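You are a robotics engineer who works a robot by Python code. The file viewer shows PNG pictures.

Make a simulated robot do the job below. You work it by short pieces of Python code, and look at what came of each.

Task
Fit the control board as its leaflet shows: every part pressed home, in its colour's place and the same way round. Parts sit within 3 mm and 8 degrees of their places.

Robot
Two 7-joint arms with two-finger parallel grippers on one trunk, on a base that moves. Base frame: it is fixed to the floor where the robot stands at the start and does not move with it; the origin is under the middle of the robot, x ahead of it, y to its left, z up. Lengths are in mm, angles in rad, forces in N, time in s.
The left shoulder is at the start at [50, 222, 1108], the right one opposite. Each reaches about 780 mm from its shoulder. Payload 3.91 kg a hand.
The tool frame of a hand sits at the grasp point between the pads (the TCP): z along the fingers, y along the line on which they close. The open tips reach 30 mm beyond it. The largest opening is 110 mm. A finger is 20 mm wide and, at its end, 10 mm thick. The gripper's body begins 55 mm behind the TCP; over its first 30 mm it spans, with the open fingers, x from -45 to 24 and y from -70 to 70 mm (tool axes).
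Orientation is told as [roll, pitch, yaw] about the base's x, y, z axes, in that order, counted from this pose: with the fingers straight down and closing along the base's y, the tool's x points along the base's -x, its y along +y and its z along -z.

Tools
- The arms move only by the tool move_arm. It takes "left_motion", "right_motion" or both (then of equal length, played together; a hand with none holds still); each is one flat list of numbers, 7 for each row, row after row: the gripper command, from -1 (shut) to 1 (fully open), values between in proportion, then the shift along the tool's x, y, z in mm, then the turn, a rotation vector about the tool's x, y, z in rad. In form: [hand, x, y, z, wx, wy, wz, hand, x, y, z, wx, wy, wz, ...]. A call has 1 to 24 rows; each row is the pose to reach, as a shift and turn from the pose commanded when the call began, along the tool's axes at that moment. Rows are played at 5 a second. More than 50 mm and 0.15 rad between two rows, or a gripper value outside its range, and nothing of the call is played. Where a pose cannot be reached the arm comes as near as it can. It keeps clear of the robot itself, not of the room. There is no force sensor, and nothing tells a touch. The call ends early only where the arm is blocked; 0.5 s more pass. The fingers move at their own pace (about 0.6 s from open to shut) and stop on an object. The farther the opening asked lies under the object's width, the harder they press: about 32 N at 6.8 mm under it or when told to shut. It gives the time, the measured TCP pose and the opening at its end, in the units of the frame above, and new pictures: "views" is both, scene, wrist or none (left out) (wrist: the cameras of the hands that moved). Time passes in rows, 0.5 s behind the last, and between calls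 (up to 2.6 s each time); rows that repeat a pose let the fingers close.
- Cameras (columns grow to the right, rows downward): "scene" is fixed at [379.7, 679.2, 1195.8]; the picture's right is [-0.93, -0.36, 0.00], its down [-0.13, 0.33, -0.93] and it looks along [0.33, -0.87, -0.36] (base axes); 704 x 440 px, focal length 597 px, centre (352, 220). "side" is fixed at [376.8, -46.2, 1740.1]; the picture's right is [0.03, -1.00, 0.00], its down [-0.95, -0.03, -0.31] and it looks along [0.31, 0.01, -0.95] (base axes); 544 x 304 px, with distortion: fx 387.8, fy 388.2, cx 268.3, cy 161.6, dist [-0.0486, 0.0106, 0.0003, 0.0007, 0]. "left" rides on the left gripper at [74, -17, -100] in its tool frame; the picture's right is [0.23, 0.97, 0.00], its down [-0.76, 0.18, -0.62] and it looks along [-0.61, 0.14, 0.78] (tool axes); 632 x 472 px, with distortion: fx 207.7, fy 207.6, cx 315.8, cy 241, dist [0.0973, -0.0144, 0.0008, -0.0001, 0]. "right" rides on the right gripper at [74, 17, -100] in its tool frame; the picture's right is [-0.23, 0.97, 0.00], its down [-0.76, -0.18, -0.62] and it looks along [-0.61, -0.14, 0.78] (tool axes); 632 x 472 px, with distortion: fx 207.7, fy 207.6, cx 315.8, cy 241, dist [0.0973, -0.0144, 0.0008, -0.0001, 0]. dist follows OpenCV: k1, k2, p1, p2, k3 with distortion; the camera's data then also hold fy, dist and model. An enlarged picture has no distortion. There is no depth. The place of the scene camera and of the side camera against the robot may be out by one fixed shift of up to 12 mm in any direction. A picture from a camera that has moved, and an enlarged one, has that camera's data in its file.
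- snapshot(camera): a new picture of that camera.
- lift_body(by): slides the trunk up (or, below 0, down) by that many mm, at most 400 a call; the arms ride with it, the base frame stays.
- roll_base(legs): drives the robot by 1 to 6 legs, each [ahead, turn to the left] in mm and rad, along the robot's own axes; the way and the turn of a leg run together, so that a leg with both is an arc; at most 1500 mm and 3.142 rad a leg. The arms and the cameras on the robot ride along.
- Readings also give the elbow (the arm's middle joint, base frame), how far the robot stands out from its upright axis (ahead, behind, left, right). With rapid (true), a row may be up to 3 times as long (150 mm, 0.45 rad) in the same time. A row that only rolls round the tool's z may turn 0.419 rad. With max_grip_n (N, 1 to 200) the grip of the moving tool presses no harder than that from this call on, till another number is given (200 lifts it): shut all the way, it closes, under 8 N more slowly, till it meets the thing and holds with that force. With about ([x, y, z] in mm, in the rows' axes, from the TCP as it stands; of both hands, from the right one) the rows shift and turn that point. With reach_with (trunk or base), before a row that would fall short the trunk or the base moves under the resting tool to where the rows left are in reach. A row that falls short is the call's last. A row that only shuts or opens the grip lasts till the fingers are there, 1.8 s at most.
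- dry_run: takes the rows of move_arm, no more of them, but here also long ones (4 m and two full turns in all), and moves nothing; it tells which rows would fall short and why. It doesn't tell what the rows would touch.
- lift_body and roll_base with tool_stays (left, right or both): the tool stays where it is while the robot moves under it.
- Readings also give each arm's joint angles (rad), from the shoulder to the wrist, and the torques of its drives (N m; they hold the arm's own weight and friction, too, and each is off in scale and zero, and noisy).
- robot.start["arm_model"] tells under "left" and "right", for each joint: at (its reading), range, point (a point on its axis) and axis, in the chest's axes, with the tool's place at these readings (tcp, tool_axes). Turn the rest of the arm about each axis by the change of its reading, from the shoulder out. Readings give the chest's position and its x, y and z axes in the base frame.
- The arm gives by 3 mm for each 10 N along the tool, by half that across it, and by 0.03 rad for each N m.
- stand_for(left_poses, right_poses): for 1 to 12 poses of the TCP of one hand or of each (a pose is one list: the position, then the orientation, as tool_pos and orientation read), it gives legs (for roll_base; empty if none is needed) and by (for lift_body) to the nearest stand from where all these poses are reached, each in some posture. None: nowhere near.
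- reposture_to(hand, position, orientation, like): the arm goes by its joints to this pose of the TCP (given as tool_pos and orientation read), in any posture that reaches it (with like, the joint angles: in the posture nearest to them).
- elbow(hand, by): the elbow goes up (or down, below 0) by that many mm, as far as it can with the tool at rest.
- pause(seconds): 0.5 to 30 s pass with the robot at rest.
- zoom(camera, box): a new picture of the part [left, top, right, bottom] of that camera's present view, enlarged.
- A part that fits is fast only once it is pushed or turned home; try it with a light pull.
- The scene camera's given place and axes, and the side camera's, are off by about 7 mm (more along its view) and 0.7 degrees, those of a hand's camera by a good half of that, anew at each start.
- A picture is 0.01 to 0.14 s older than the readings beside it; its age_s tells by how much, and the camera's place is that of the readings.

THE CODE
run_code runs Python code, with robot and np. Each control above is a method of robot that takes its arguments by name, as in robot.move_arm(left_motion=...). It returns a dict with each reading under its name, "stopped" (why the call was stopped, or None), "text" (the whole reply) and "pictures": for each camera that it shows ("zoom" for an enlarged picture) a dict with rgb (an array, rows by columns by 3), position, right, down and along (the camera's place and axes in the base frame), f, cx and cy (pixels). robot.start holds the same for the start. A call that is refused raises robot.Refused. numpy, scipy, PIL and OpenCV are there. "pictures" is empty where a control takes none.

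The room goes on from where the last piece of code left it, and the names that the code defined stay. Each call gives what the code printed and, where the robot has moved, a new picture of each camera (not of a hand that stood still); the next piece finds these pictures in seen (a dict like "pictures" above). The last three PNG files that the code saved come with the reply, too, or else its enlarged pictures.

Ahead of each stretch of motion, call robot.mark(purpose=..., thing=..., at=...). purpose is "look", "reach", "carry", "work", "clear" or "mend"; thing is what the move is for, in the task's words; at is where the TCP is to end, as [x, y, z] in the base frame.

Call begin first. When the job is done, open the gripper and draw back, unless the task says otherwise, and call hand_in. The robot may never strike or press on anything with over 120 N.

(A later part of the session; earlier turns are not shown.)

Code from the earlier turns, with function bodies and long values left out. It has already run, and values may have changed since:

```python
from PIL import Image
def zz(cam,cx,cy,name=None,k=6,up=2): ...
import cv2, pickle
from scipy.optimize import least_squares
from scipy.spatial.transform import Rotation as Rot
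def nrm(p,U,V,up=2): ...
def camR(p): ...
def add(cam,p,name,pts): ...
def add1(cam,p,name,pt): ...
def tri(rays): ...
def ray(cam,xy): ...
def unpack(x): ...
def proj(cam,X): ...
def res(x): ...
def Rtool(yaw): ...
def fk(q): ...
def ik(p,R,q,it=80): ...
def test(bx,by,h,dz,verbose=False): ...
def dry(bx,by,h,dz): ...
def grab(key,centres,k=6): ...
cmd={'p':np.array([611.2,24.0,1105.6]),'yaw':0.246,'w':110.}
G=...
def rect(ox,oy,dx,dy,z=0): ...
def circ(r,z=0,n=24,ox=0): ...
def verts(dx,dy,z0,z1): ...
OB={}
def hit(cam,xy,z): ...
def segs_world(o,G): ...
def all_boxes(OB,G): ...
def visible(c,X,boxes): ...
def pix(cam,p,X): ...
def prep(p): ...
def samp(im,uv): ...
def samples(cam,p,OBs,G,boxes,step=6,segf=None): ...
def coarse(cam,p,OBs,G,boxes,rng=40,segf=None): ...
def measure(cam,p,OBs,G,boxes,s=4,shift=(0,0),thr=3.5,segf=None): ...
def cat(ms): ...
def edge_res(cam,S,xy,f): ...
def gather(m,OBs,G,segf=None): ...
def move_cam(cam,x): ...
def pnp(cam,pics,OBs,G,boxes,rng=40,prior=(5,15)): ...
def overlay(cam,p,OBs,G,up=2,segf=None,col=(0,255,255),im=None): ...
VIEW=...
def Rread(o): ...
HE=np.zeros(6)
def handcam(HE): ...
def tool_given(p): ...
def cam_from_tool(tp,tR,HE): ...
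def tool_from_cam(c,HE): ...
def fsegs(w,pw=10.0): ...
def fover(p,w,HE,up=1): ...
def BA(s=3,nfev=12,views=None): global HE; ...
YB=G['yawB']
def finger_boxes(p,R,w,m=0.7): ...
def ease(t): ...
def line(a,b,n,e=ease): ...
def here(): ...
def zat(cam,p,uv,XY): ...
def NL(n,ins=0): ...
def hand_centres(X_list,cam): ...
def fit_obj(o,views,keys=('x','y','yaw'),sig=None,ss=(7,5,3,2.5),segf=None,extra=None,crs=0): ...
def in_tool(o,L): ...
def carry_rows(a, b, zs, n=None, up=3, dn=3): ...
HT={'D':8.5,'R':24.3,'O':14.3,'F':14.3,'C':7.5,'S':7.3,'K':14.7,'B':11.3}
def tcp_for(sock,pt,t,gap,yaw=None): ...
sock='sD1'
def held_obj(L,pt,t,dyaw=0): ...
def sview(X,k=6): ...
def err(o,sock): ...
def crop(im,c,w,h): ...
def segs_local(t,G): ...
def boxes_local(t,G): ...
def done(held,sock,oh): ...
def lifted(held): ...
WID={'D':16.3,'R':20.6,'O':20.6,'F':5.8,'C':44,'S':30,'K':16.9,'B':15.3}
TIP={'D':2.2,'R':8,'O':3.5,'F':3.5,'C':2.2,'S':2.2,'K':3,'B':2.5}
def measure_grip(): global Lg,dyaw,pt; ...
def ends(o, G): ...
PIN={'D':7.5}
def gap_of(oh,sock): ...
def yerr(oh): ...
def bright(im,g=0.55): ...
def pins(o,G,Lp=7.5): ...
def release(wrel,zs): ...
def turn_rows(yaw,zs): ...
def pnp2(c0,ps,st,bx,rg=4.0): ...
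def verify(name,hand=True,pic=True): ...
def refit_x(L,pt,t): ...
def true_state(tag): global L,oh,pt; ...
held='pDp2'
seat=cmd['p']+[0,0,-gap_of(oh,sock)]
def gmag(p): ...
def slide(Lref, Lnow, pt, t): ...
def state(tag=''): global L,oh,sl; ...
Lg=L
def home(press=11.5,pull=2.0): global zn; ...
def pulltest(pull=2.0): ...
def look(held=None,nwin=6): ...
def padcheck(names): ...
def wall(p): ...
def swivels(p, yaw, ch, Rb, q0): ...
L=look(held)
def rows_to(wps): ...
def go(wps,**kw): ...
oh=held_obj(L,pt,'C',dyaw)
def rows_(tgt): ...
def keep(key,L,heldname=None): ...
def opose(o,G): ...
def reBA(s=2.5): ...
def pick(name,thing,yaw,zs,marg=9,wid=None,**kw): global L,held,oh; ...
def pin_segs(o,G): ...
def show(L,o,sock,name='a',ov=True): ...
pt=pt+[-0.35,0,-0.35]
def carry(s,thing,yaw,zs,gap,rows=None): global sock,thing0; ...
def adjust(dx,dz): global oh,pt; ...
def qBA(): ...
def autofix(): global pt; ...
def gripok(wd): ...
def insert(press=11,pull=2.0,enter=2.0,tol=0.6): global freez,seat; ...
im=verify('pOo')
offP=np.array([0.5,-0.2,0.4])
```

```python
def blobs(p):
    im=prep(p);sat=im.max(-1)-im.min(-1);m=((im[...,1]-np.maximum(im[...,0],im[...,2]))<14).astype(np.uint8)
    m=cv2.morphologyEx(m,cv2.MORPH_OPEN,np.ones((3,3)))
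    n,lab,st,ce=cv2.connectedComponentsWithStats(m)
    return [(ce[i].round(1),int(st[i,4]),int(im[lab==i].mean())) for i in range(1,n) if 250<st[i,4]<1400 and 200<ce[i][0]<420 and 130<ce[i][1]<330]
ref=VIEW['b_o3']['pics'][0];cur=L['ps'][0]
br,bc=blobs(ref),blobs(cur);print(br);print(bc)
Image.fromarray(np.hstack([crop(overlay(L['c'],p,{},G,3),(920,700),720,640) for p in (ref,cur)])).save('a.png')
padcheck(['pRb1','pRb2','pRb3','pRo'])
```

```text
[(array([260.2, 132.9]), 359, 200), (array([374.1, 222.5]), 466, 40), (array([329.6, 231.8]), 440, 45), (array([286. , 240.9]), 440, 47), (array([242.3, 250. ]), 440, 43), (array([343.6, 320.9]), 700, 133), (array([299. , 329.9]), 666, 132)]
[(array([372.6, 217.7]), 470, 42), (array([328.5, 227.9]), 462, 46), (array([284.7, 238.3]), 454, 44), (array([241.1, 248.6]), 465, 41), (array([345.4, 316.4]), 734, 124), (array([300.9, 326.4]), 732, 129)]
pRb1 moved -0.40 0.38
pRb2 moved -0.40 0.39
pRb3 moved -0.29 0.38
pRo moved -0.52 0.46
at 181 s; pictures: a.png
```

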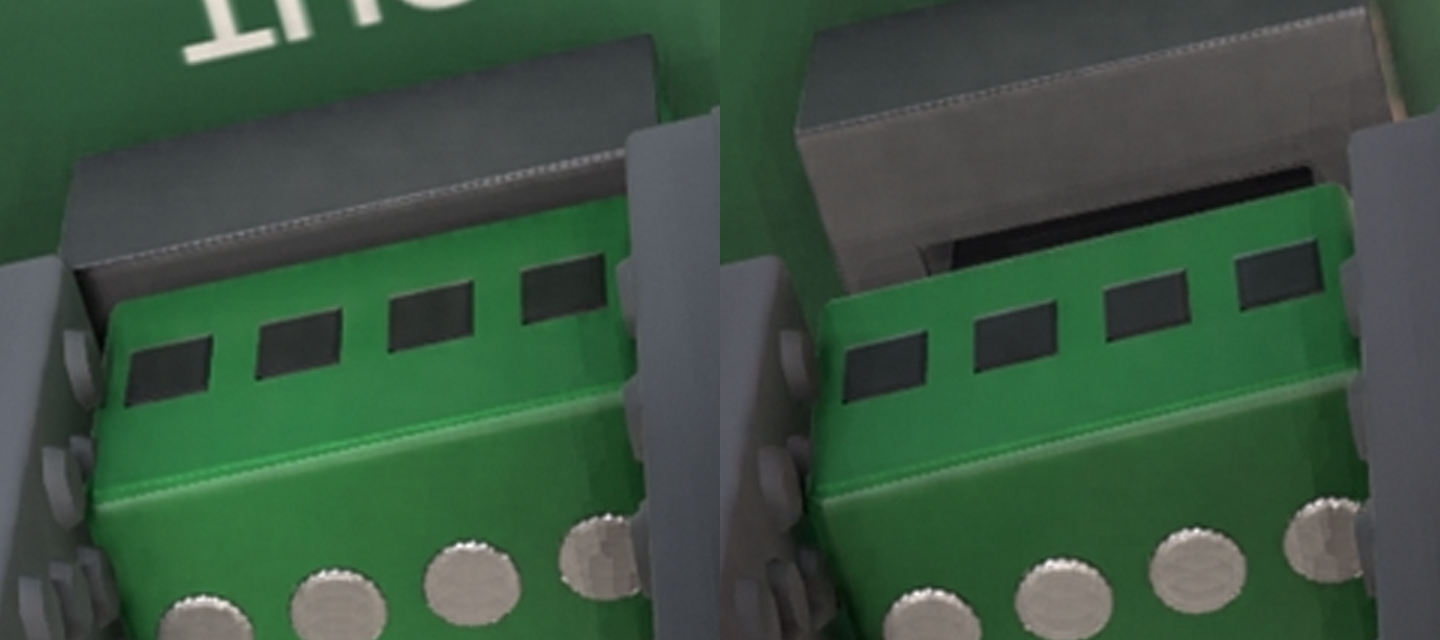

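```python
hc=handcam(HE);ptr=np.array([-0.25,0,17.85])
def onplane(p,uv,ax,val):
    o,d=ray(hc,(np.array(uv)-[p['cx']-0.5,p['cy']-0.5])/p['f']);return o+d*(val-o[ax])/d[ax]
Xm=np.array([onplane(ref,b[0],0,ptr[0]+6.4) for b in br[1:5]]+[onplane(ref,b[0],2,ptr[2]-0.3) for b in br[5:7]])-ptr;print(Xm)
uv=np.array([b[0] for b in bc])
f=lambda x:np.r_[((pix(hc,cur,Rot.from_rotvec(x[3:]).apply(Xm)+x[:3])-uv)/0.2).ravel(),(x[2]-pt[2])/0.3,x[3:]/0.05]
so=least_squares(f,np.r_[pt,0,0,0]);x=so.x;print(x[:3],x[3:]*1000,np.abs(so.fun).max())
tip=Rot.from_rotvec(x[3:]).apply([0,0,HT['O']+7])+x[:3];print('pin tips in tool',tip,'model',pt+[0,0,HT['O']+7])
```

```text
[[ 6.4   7.48  8.41]
 [ 6.4   2.43  8.41]
 [ 6.4  -2.57  8.41]
 [ 6.4  -7.63  8.41]
 [ 0.11  2.56 -0.3 ]
 [ 0.09 -2.43 -0.3 ]]
[-0.08  0.24 18.3 ] [34.03  2.84 -8.7 ] 1.3969947843455208
pin tips in tool [-0.02 -0.51 40.27] model [-0.21  0.   40.7 ]
at 181 s; pictures: none, as the robot has not moved
```

```python
pt=np.array([-0.0,-0.4,18.3]);adjust(0,0)
print(insert())
```

```text
adjusted err [ 0.56 -0.4 ] gap 10.03
t=181.7 cmd [595.83 -61.57 832.2 ] read-cmd [-0.63  0.77 -1.1 ] mrad [ 0.   -4.   -4.92] w 20.2 stop None
  look: n 699 med 0.28 dx [-0.35 -0.67 -0.69] tool-cmd [1.08 0.35 1.2 ] mrad [-4. -1. -4.]
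  lined up err [-0.33  0.51] yaw mrad -4 gap 8.95 slide -0.05 (0.88)
t=182.8 cmd [596.06 -62.08 825.25] read-cmd [ 1.24 -0.12  2.45] mrad [ 0.   -4.   -2.92] w 20.2 stop None
  look: n 631 med 0.28 dx [-0.24 -0.01  0.86] tool-cmd [1.28 0.31 4.23] mrad [-4. -1. -3.]
  entered err [ 0.11 -0.04] yaw mrad -3 gap 5.03 slide -0.05 (0.88)
t=183.6 cmd [596.06 -62.08 812.25] read-cmd [ 0.84 -0.22  9.95] mrad [-5.   -5.   -4.92] w 19.9 stop None
  look: n 654 med 0.35 dx [ 0.19 -0.55  0.23] tool-cmd [ 1.16  0.53 11.58] mrad [-5. -5. -4.]
  pressed err [0.06 0.15] yaw mrad -4 gap -0.32 slide 0.25 (0.69)
  force ~35 N
t=184.4 cmd [596.06 -62.08 824.63] read-cmd [ 0.94 -0.32 -2.33] mrad [-1.   -4.   -3.92] w 19.8 stop None
  look: n 750 med 0.28 dx [-0.57 -0.67 -0.56] tool-cmd [ 1.29  0.43 -0.67] mrad [-5. -1. -4.]
  pulled err [0.12 0.06] yaw mrad -4 gap -0.15 slide 0.30 (0.69)
  force ~-6 N
True
at 184 s; pictures: scene, right, side, a.png
```

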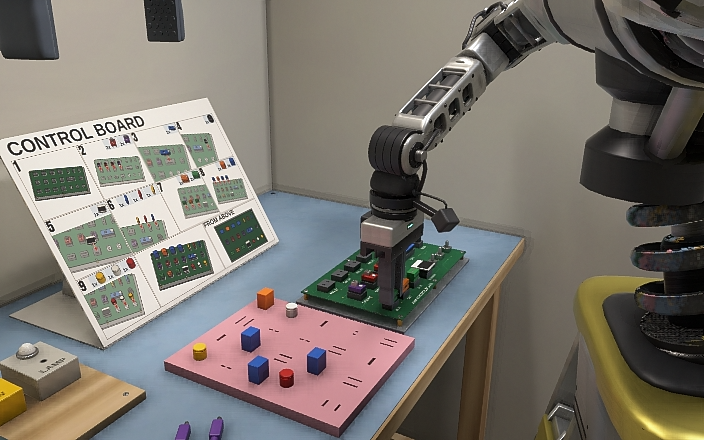

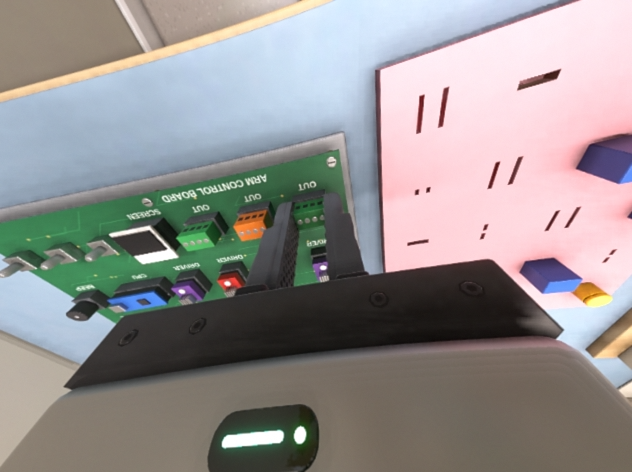

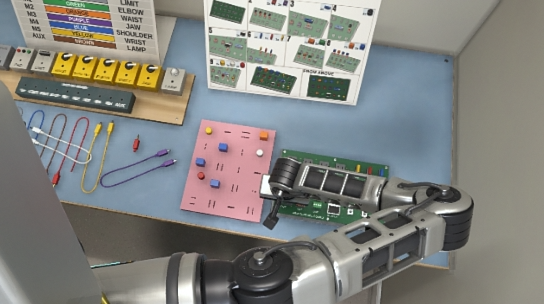

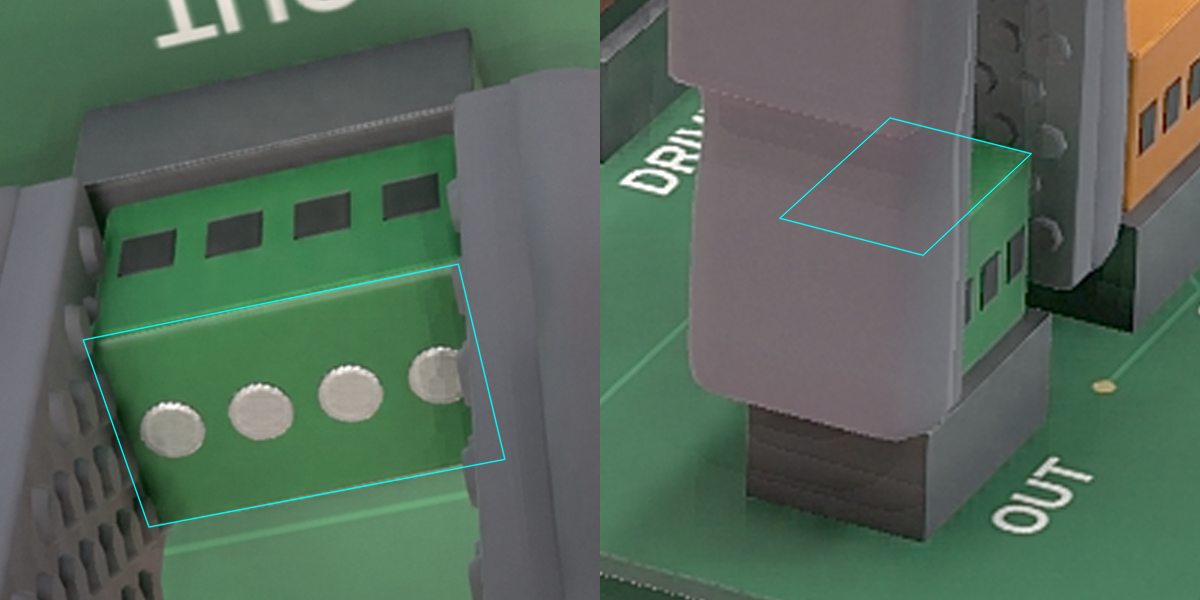

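```python
def pick(name,thing,yaw,zs,marg=9,wid=None,**kw):
    global held,L,oh
    o=OB[name];t=o['t'];wd=wid or WID[t];wo=wd+marg
    tgt=np.array([o['x'],o['y'],G['zpad']+TIP[t]+30])-offP
    robot.mark(purpose='reach',thing=thing,at=list(map(float,tgt)))
    D=np.linalg.norm((tgt-cmd['p'])[:2]);n=int(np.clip(np.ceil(np.sqrt(D)*0.68),np.ceil(D*1.5/48),16))
    w=carry_rows(here(),(tgt,yaw,wo),zs,n=n,up=0,dn=6)+[(tgt,yaw,wo),(tgt,yaw,0)]
    go(w,**kw);held=name
    L,oh=measure_grip();print('  refit',refit_x(L,pt,t));show(L,oh,None)
release(28,856)
im=verify('pOg2');Image.fromarray(im).save('b.png')
TIP['R']=4.0;offP=np.array([0.4,0.2,0.6])
pick('pRb3','blue relay',YB,856,marg=10)
if gripok(20.8):
    offB=np.array([0.3,-0.4,0.8]);carry('sR4','blue relay',YB,862,9.5)
```

```text
t=185.5 cmd [596.06 -62.08 856.  ] read-cmd [ 0.24 -1.02  0.  ] mrad [-1.   -2.   -3.92] w 28.0 stop None
  look: n 863 med 0.28 dx [0.97 0.01 0.37] tool-cmd [1.37 0.92 1.22] mrad [-2. -1. -3.]
VERIFY pOg2 sO1 err [ 0.42 -0.01] gap -0.85 yaw 0.6 deg [{0: (7, 0.5), 1: (5, -2.0), 2: (8, -1.0), 3: (8, 0.2)}, {0: (14, 0.2), 1: (14, 0.4), 2: (14, 0.3), 3: (14, 0.2)}]
t=189.3 cmd [635.94 115.01 808.4 ] read-cmd [-0.24  0.69 -0.6 ] mrad [-5.    1.   -2.92] w 19.8 stop None
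  look: n 487 med 0.36 dx [-0.31 -0.35  0.31] tool-cmd [0.38 0.79 1.36] mrad [-5. -2. -3.]
  map part in tool [-0.08 -0.54  9.87]
  refit (np.float64(0.21251729398532127), [{0: (12, -1.2), 1: (11, -0.6)}])
t=193.9 cmd [ 688.06 -203.91  834.75] read-cmd [-1.46 -1.39  0.35] mrad [-5.    1.   -2.92] w 19.8 stop None
  look: n 747 med 0.15 dx [1.29 0.48 0.7 ] tool-cmd [ 0.17 -0.79  1.28] mrad [-5.  0. -3.]
  hover err [-0.13 -0.44] yaw mrad -3 gap 9.93 slide -0.05 (0.96)
at 194 s; pictures: scene, right, side, b.png, a.png
```

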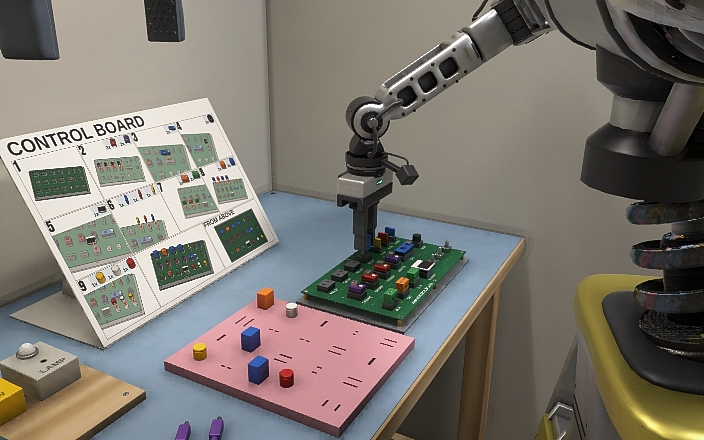

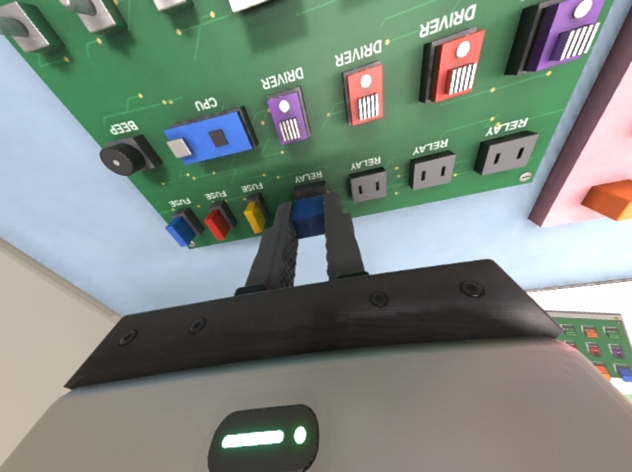

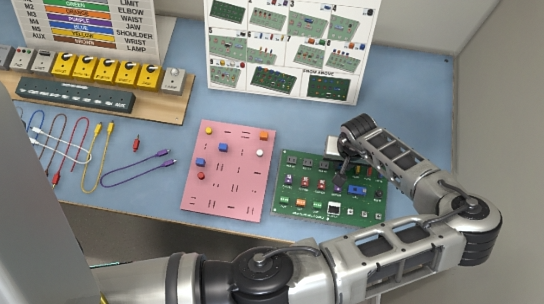

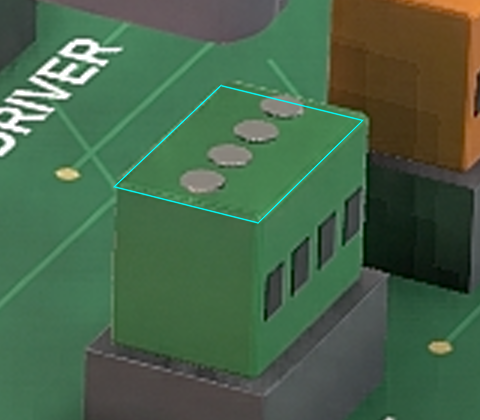

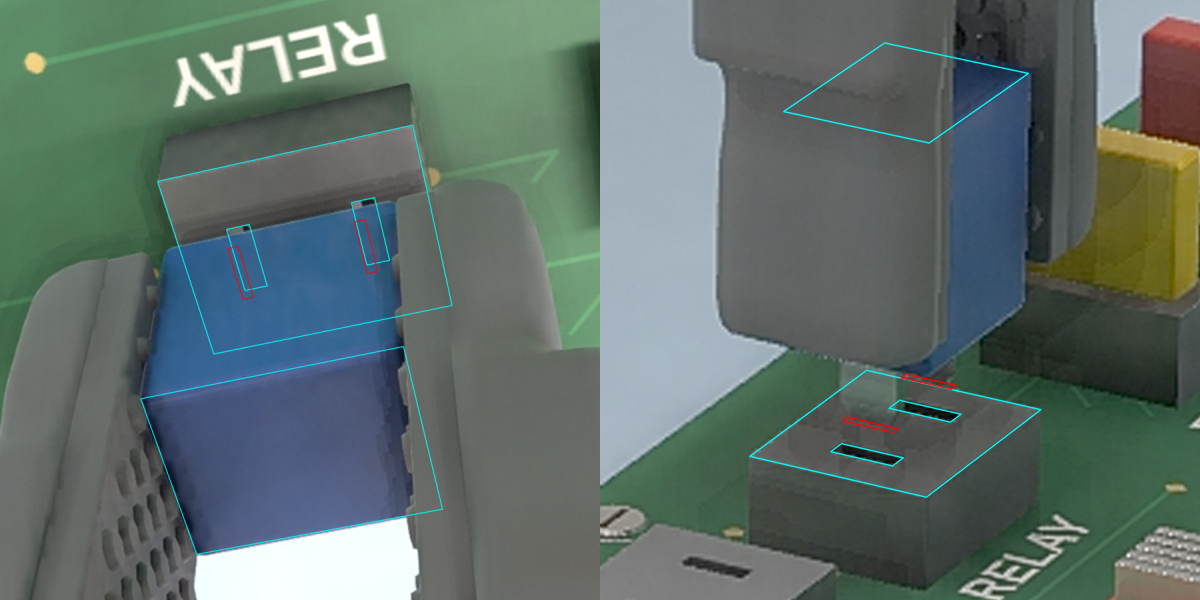

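```python
def held_obj(L,pt,t,dyaw=0):
    p=L['tp']+L['tR']@pt;q=L['tp']+L['tR']@(pt+[0,0,HT[t]+(0 if t=='K' else 5)])
    return dict(t=t,x=p[0],y=p[1],z=p[2],yaw=cmd['yaw']+L['rv'][2]+dyaw,lean=(q-p)[:2])
def err(o,sock):
    s=OB[sock];return np.array([o['x']-s['x'],o['y']-s['y']])+(o.get('lean',0) if 'sock' not in o else 0)
adjust(-0.1,0)
print(insert(tol=0.65))
```

```text
adjusted err [-0.03 -0.6 ] gap 9.93
t=194.9 cmd [ 687.99 -203.3   826.82] read-cmd [-0.39 -1.6   3.08] mrad [-7.   -4.   -5.92] w 19.8 stop None
  look: n 685 med 0.16 dx [ 0.58 -0.07  0.28] tool-cmd [ 0.68 -0.83  4.58] mrad [-8. -3. -4.]
  entered err [ 0.52 -0.16] yaw mrad -4 gap 5.30 slide -0.05 (0.96)
t=195.8 cmd [ 687.99 -203.3   813.82] read-cmd [-0.39 -0.1  11.18] mrad [-7.   -4.   -5.92] w 19.8 stop None
  look: n 658 med 0.15 dx [ 0.7  -0.43  0.16] tool-cmd [ 0.59 -0.81 11.68] mrad [-9. -3. -5.]
  pressed err [ 0.44 -0.16] yaw mrad -5 gap -0.59 slide -0.05 (0.96)
  force ~35 N
t=196.6 cmd [ 687.99 -203.3   826.23] read-cmd [-0.39 -0.2  -1.23] mrad [-4.   -3.   -3.92] w 19.8 stop None
  look: n 642 med 0.15 dx [ 0.1  -0.72  0.38] tool-cmd [ 0.65 -0.91 -0.68] mrad [-6. -1. -4.]
  pulled err [ 0.43 -0.16] yaw mrad -4 gap -0.56 slide -0.05 (0.96)
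  force ~-7 N
True
at 197 s; pictures: scene, right, side, a.png
```

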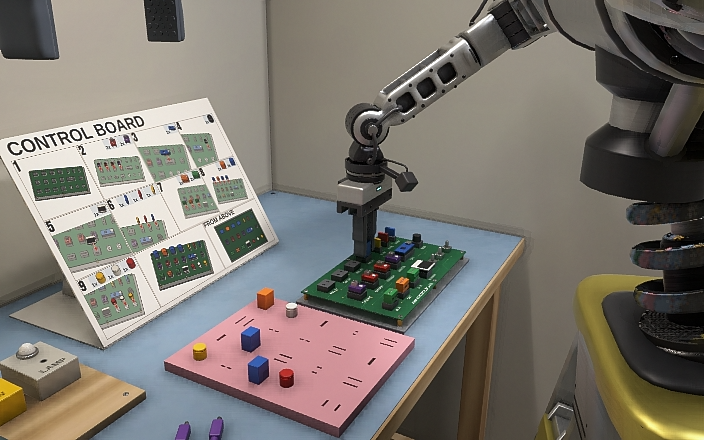

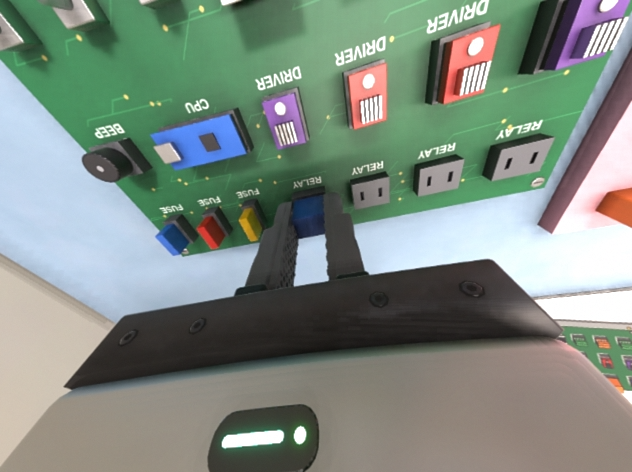

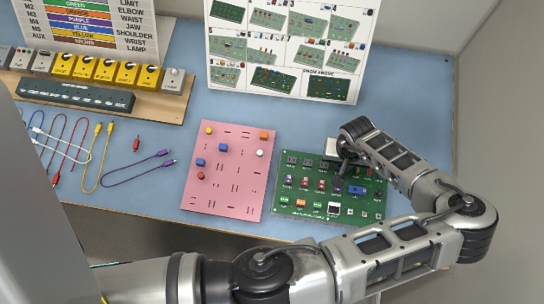

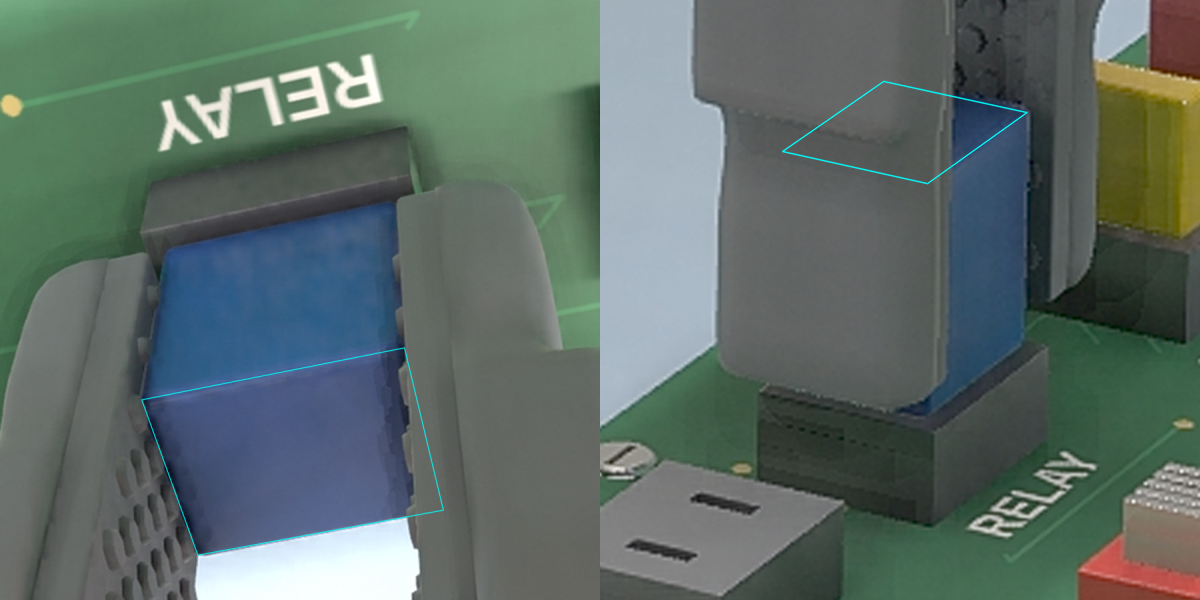

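```python
release(28,862)
im=verify('pRb3');Image.fromarray(im).save('b.png')
cmd['R']=Rot.from_rotvec([-0.003,-0.002,-0.003]).as_matrix()@Rtool(cmd['yaw'])
offP=np.array([0.3,0.0,0.9])
pick('pRb2','second blue relay',YB,860,marg=10)
if gripok(20.8):
    offB=np.array([0.4,-0.5,1.0]);carry('sR3','second blue relay',YB,862,9.5)
```

```text
t=197.8 cmd [ 687.99 -203.3   862.  ] read-cmd [-0.39 -1.7   0.7 ] mrad [ 2.    0.   -4.92] w 28.0 stop None
  look: n 902 med 0.20 dx [ 0.21 -0.11  1.18] tool-cmd [-0.23 -1.19  1.42] mrad [ 2. -1. -4.]
VERIFY pRb3 sR4 err [0.01 0.26] gap 0.65 yaw 0.2 deg [{0: (4, 1.7), 1: (5, 2.0), 2: (6, 0.5), 3: (8, -0.1)}, {0: (14, -0.1), 1: (14, -0.7), 2: (12, -0.3), 3: (14, -0.4)}]
t=202.4 cmd [692.51 157.68 808.1 ] read-cmd [-1.51 -0.48  1.6 ] mrad [ 1.   -1.    1.08] w 19.7 stop None
  look: n 596 med 0.50 dx [-0.61 -1.19  1.44] tool-cmd [-0.71 -0.32  3.01] mrad [1. 0. 3.]
  map part in tool [-0.96  0.44 11.21]
  refit (np.float64(-0.06822626808070564), [{0: (12, -1.8), 1: (11, -0.3)}])
t=207.0 cmd [ 692.75 -162.04  835.67] read-cmd [-0.15 -0.56  0.33] mrad [ 1.   -1.    1.08] w 19.7 stop None
  look: n 661 med 0.18 dx [-0.26 -0.22 -0.32] tool-cmd [ 0.27 -0.37  1.89] mrad [-1. -1.  3.]
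  hover err [-0.1   0.08] yaw mrad 3 gap 10.34 slide -0.05 (0.96)
at 207 s; pictures: scene, right, side, b.png, a.png
```

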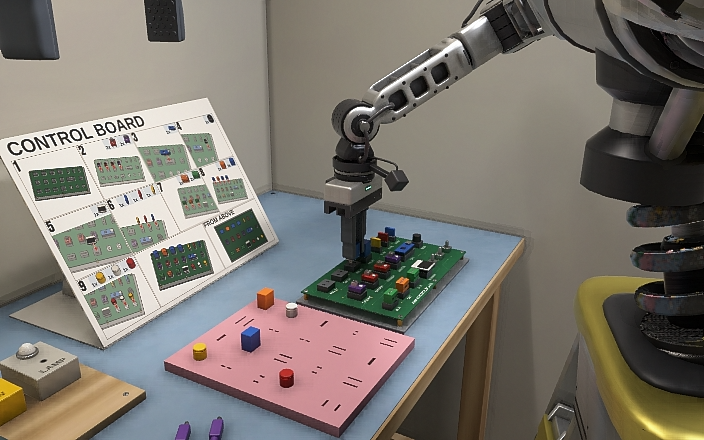

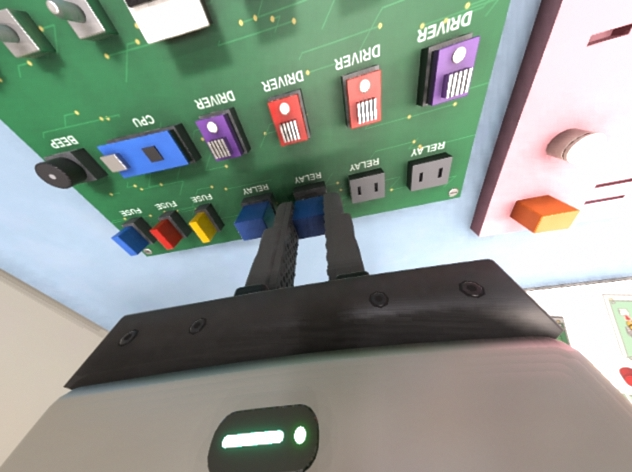

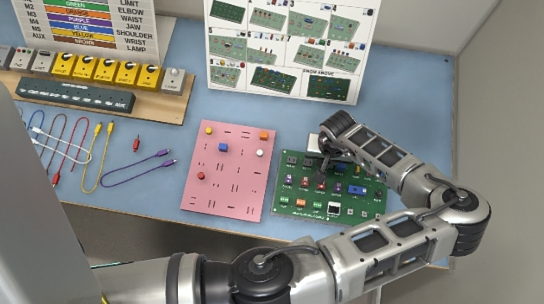

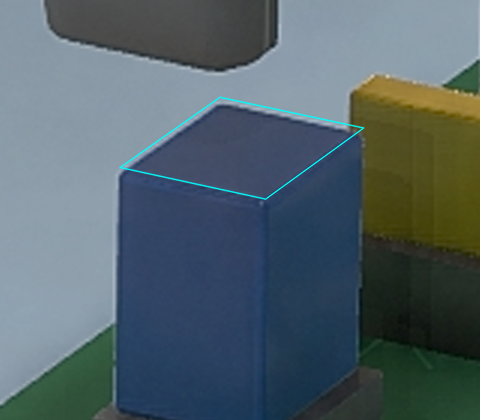

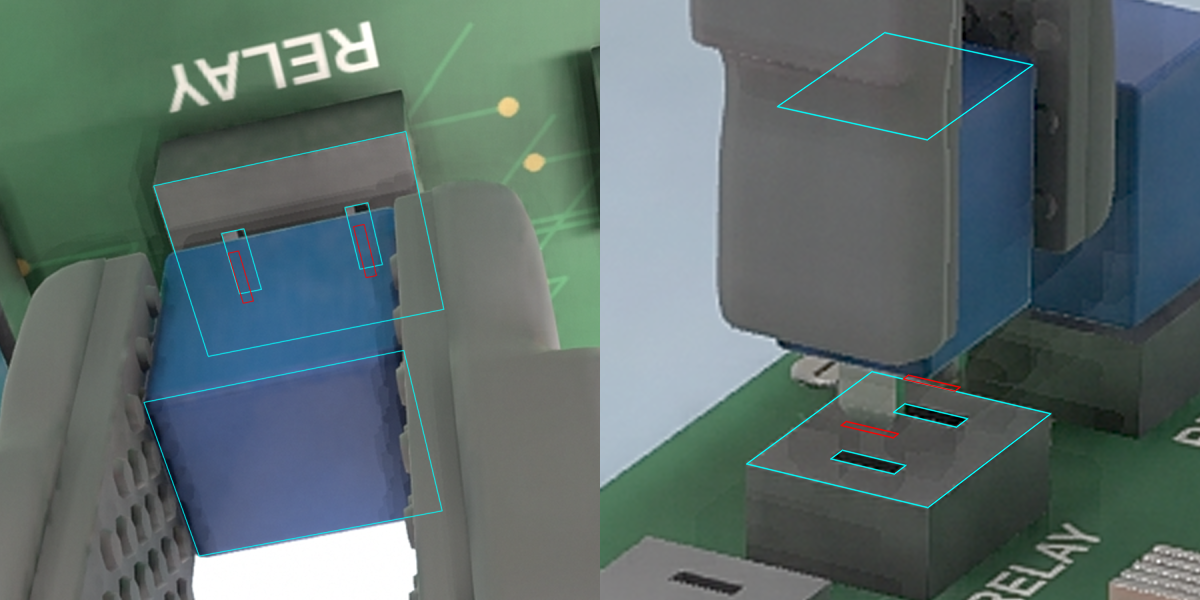

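```python
adjust(-0.15,0)
print(insert())
```

```text
adjusted err [0.05 0.06] gap 10.34
t=208.1 cmd [ 692.6  -162.1   827.33] read-cmd [ 0.3  -0.7   2.37] mrad [-2.   -1.    1.08] w 19.7 stop None
  look: n 645 med 0.14 dx [ 0.16 -0.23  0.45] tool-cmd [ 0.45 -0.43  4.8 ] mrad [-2. -2.  3.]
  entered err [ 0.12 -0.09] yaw mrad 3 gap 4.97 slide 0.00 (0.96)
t=208.8 cmd [ 692.6  -162.1   814.33] read-cmd [-0.   -0.6  10.77] mrad [-3.   -3.    1.08] w 19.7 stop None
  look: n 560 med 0.14 dx [0.4  0.23 0.49] tool-cmd [ 0.72 -0.43 12.05] mrad [-3. -4.  2.]
  pressed err [ 0.49 -0.15] yaw mrad 2 gap -0.83 slide -0.05 (0.96)
  force ~34 N
t=209.6 cmd [ 692.6 -162.1  826.5] read-cmd [-0.  -0.7 -1.4] mrad [-3.   -4.    2.08] w 19.7 stop None
  look: n 556 med 0.14 dx [0.83 0.24 0.68] tool-cmd [ 0.84 -0.45 -0.06] mrad [-3. -1.  3.]
  pulled err [ 0.48 -0.15] yaw mrad 3 gap -0.78 slide -0.05 (0.96)
  force ~-7 N
True
at 210 s; pictures: scene, right, side, a.png
```

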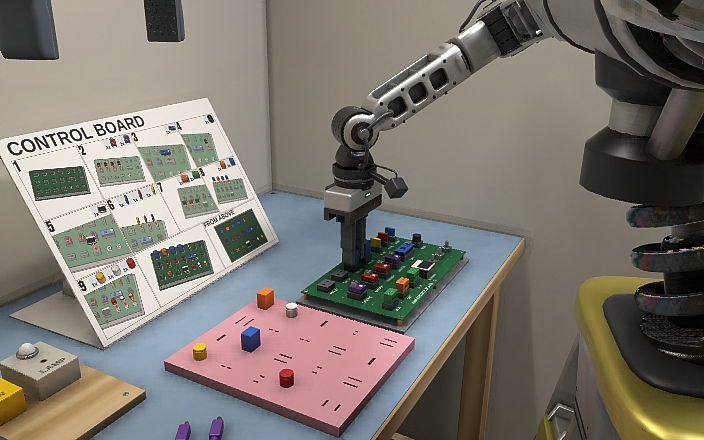

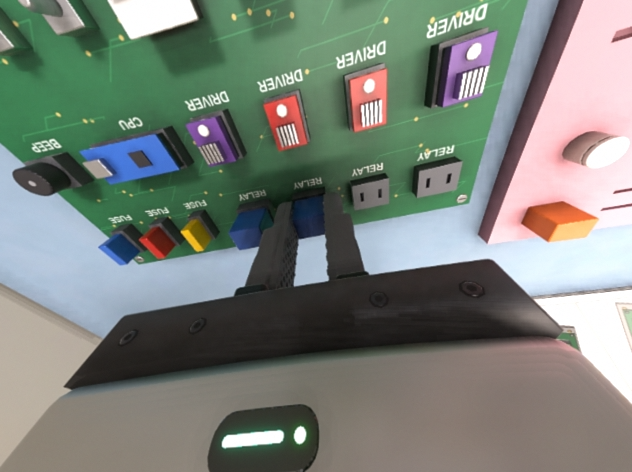

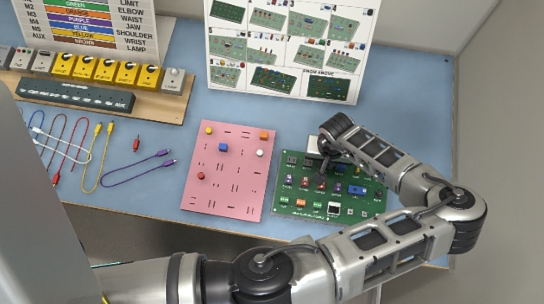

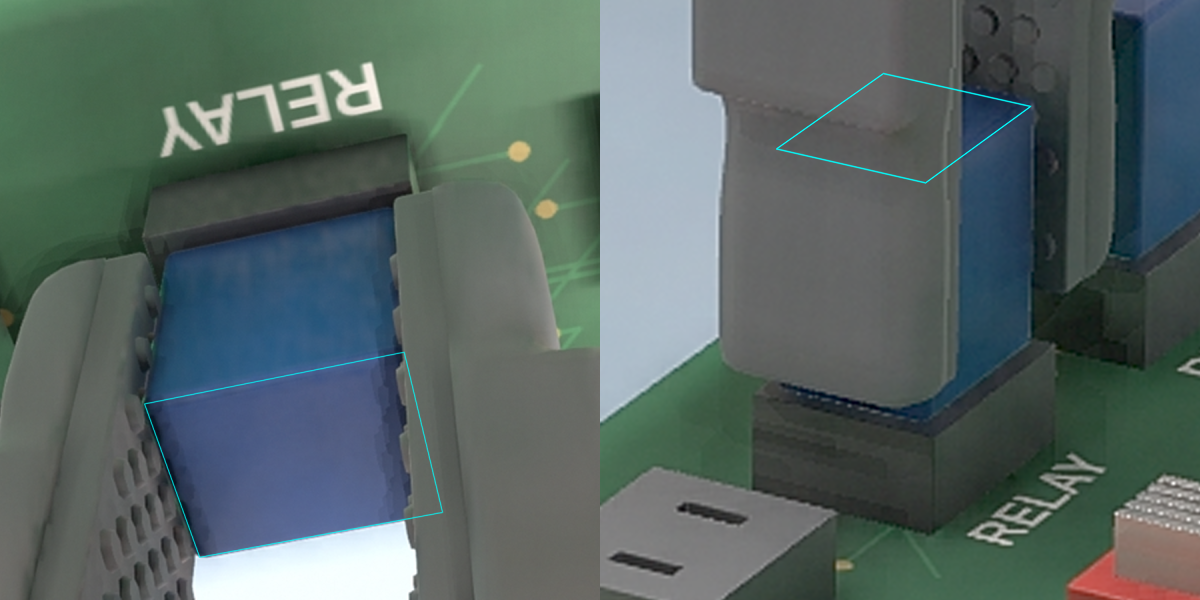

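```python
release(28,862)
im=verify('pRb2');Image.fromarray(im).save('b.png')
offP=np.array([0.2,-0.3,1.6])
pick('pRo','orange relay',YB-0.002,860,marg=10)
if gripok(20.8):
    offB=np.array([0.4,-0.4,1.6]);carry('sR2','orange relay',YB-0.002,860,9.5)
```

```text
t=210.7 cmd [ 692.6 -162.1  862. ] read-cmd [-0.4 -0.3  0.3] mrad [8.   1.   3.08] w 27.9 stop None
  look: n 885 med 0.20 dx [-0.79 -0.14  0.02] tool-cmd [-0.21  0.4   1.35] mrad [ 5. -2.  4.]
VERIFY pRb2 sR3 err [-0.29  0.29] gap 0.57 yaw 0.2 deg [{0: (4, 1.0), 1: (5, 1.6), 2: (7, 1.4), 3: (8, 0.0)}, {0: (14, 0.2), 1: (14, -0.6), 2: (11, 1.3), 3: (14, -0.4)}]
t=214.5 cmd [770.61  -4.45 807.4 ] read-cmd [-0.51 -0.65  0.  ] mrad [7.   4.   5.08] w 20.0 stop None
  look: n 513 med 0.34 dx [0.12 0.39 0.18] tool-cmd [-0.32 -0.37  1.29] mrad [6. 3. 4.]
  map part in tool [-0.54  0.1   8.79]
  refit (np.float64(0.07750409341530662), [{0: (12, 0.0), 1: (14, 0.4)}])
t=218.3 cmd [ 699.06 -120.61  832.77] read-cmd [-0.26 -0.19  0.53] mrad [7.   4.   5.08] w 20.0 stop None
  look: n 597 med 0.27 dx [ 0.16 -0.43 -0.78] tool-cmd [ 0.33 -0.47  2.45] mrad [6. 2. 5.]
  hover err [-0.14  0.17] yaw mrad 3 gap 10.15 slide -0.20 (0.73)
at 218 s; pictures: scene, right, side, b.png, a.png
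```

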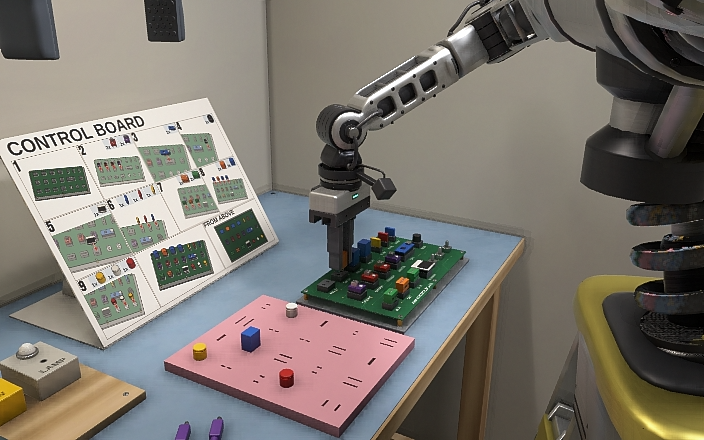

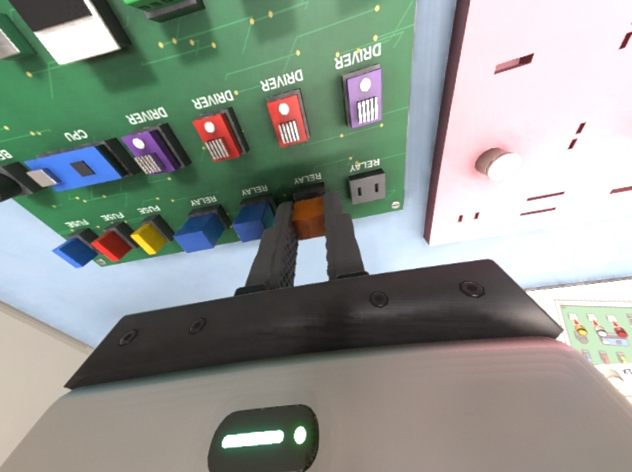

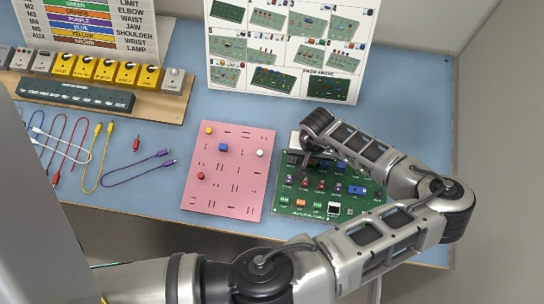

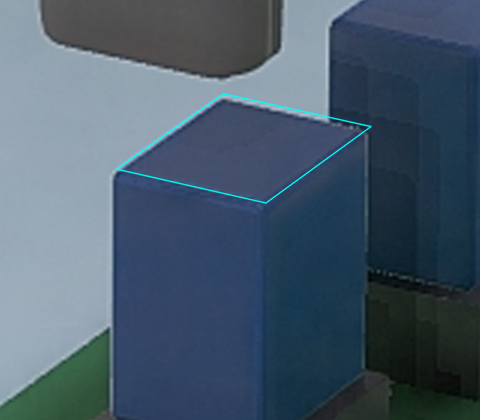

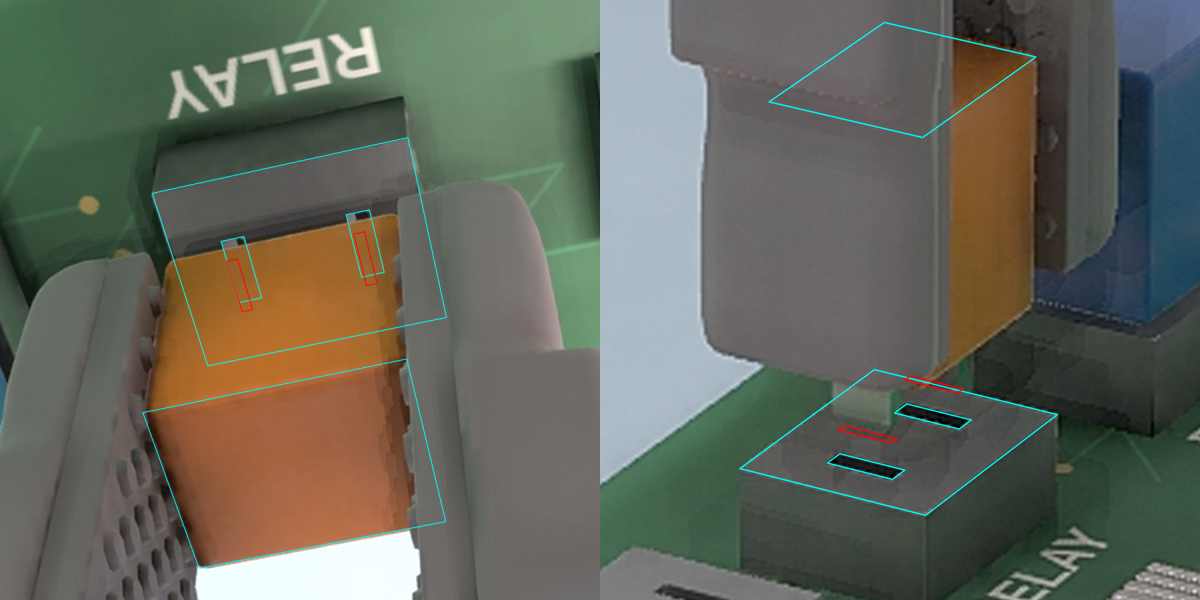

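```python
adjust(-0.25,0)
print(insert())
```

```text
adjusted err [0.11 0.13] gap 10.15
t=219.5 cmd [ 698.86 -120.75  824.61] read-cmd [ 1.24 -0.65  4.39] mrad [ 4.   -2.    0.08] w 20.0 stop None
  look: n 514 med 0.25 dx [ 0.17 -0.27 -0.03] tool-cmd [ 0.71 -0.4   5.6 ] mrad [ 3. -3.  4.]
  entered err [ 0.47 -0.04] yaw mrad 2 gap 5.14 slide -0.20 (0.72)
t=220.3 cmd [ 698.86 -120.75  811.61] read-cmd [-1.36 -1.25 12.89] mrad [ 1.   -2.    0.08] w 20.0 stop None
  look: n 489 med 0.25 dx [ 0.22 -0.25  1.24] tool-cmd [ 0.66 -0.24 13.03] mrad [-1. -3.  2.]
  pressed err [ 0.4  -0.03] yaw mrad 0 gap -0.37 slide -0.15 (0.71)
  force ~35 N
t=221.0 cmd [ 698.86 -120.75  824.19] read-cmd [-1.26 -1.35  0.41] mrad [3.   0.   1.08] w 19.9 stop None
  look: n 498 med 0.26 dx [-0.39 -0.48  0.58] tool-cmd [ 0.74 -0.34  0.48] mrad [ 1. -0.  3.]
  pulled err [ 0.39 -0.05] yaw mrad 1 gap -0.40 slide -0.20 (0.70)
  force ~-7 N
True
at 221 s; pictures: scene, right, side, a.png
```

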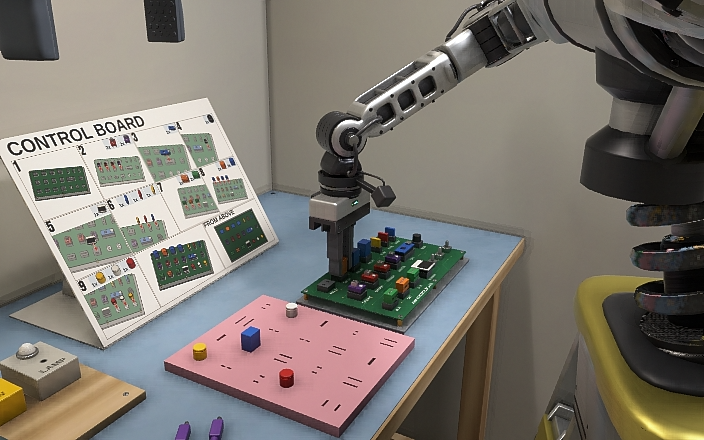

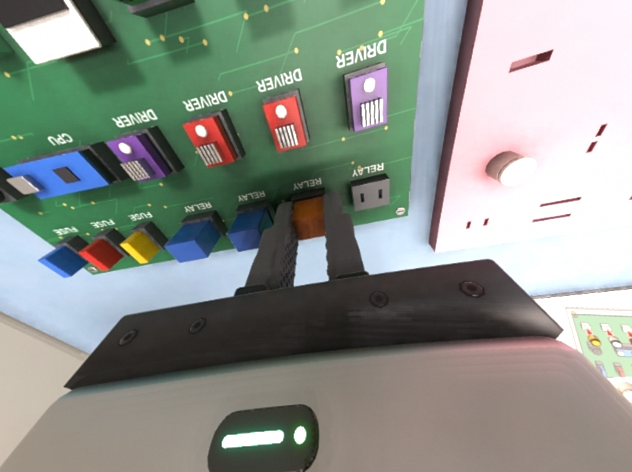

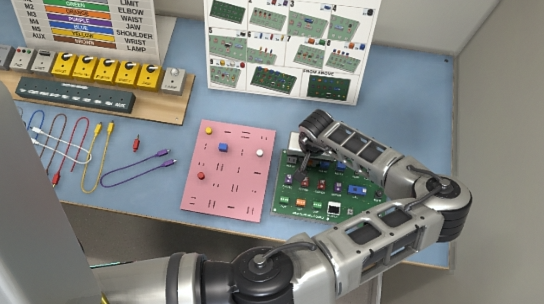

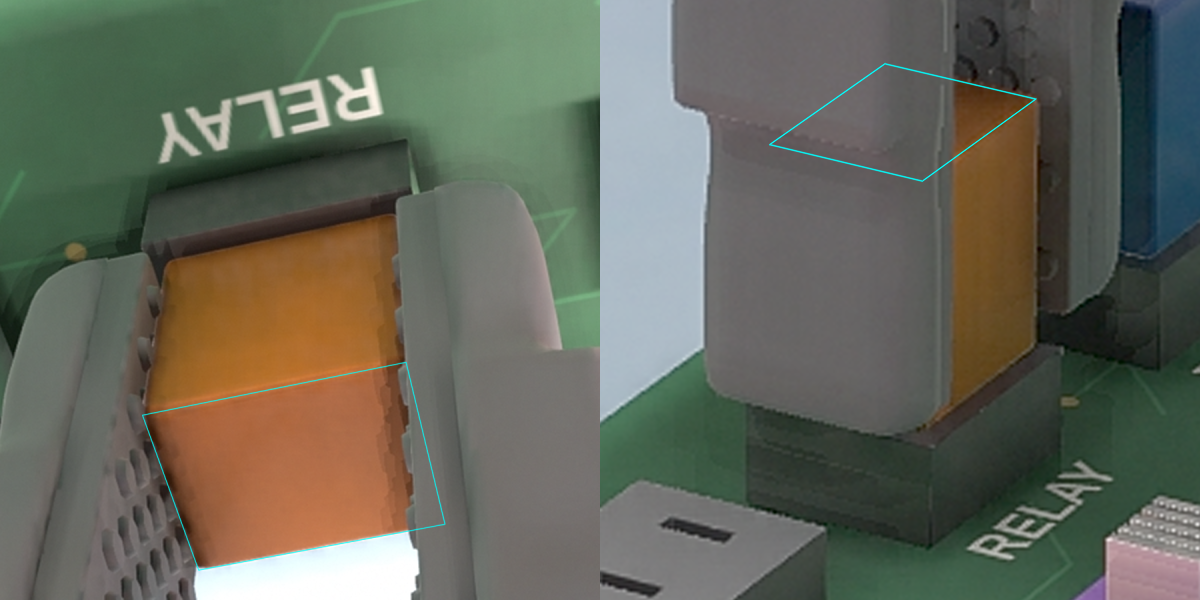

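```python
release(28,862)
im=verify('pRo');Image.fromarray(im).save('b.png')
offP=np.array([-0.2,-0.3,1.6])
pick('pRb1','third blue relay',YB-0.002,860,marg=10)
if gripok(20.8):
    offB=np.array([0.5,-0.3,2.0]);carry('sR1','third blue relay',YB-0.002,856,9.5)
```

```text
t=222.1 cmd [ 698.86 -120.75  862.  ] read-cmd [-2.66 -1.35  2.5 ] mrad [ 3.   -1.    3.08] w 27.5 stop None
  look: n 817 med 0.22 dx [ 0.71 -1.18 -0.33] tool-cmd [-1.12 -1.14  2.76] mrad [ 1. -2.  3.]
VERIFY pRo sR2 err [ 0.32 -0.31] gap -0.25 yaw 0.9 deg [{0: (4, 0.1), 1: (5, 0.0), 2: (7, 0.5), 3: (8, -1.9)}, {0: (14, -0.2), 1: (14, -0.2), 2: (13, -0.1), 3: (5, -0.2)}]
t=226.2 cmd [735.46 101.56 807.4 ] read-cmd [-0.36  0.84  2.3 ] mrad [3.   0.   1.08] w 19.8 stop None
  look: n 430 med 0.36 dx [ 0.25 -1.06  0.05] tool-cmd [-0.51  0.46  2.94] mrad [2. 1. 1.]
  map part in tool [-0.42 -0.73 10.45]
  refit (np.float64(-0.09399903085914574), [{0: (12, -0.1), 1: (14, -0.1)}])
t=230.1 cmd [704.82 -79.12 833.88] read-cmd [-0.72 -0.48 -0.08] mrad [3.   0.   1.08] w 19.8 stop None
  look: n 605 med 0.33 dx [0.66 0.29 0.21] tool-cmd [-0.08 -0.41  2.14] mrad [2. 0. 2.]
  hover err [-0.6  -0.03] yaw mrad -0 gap 9.59 slide -0.05 (0.79)
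at 230 s; pictures: scene, right, side, b.png, a.png
```

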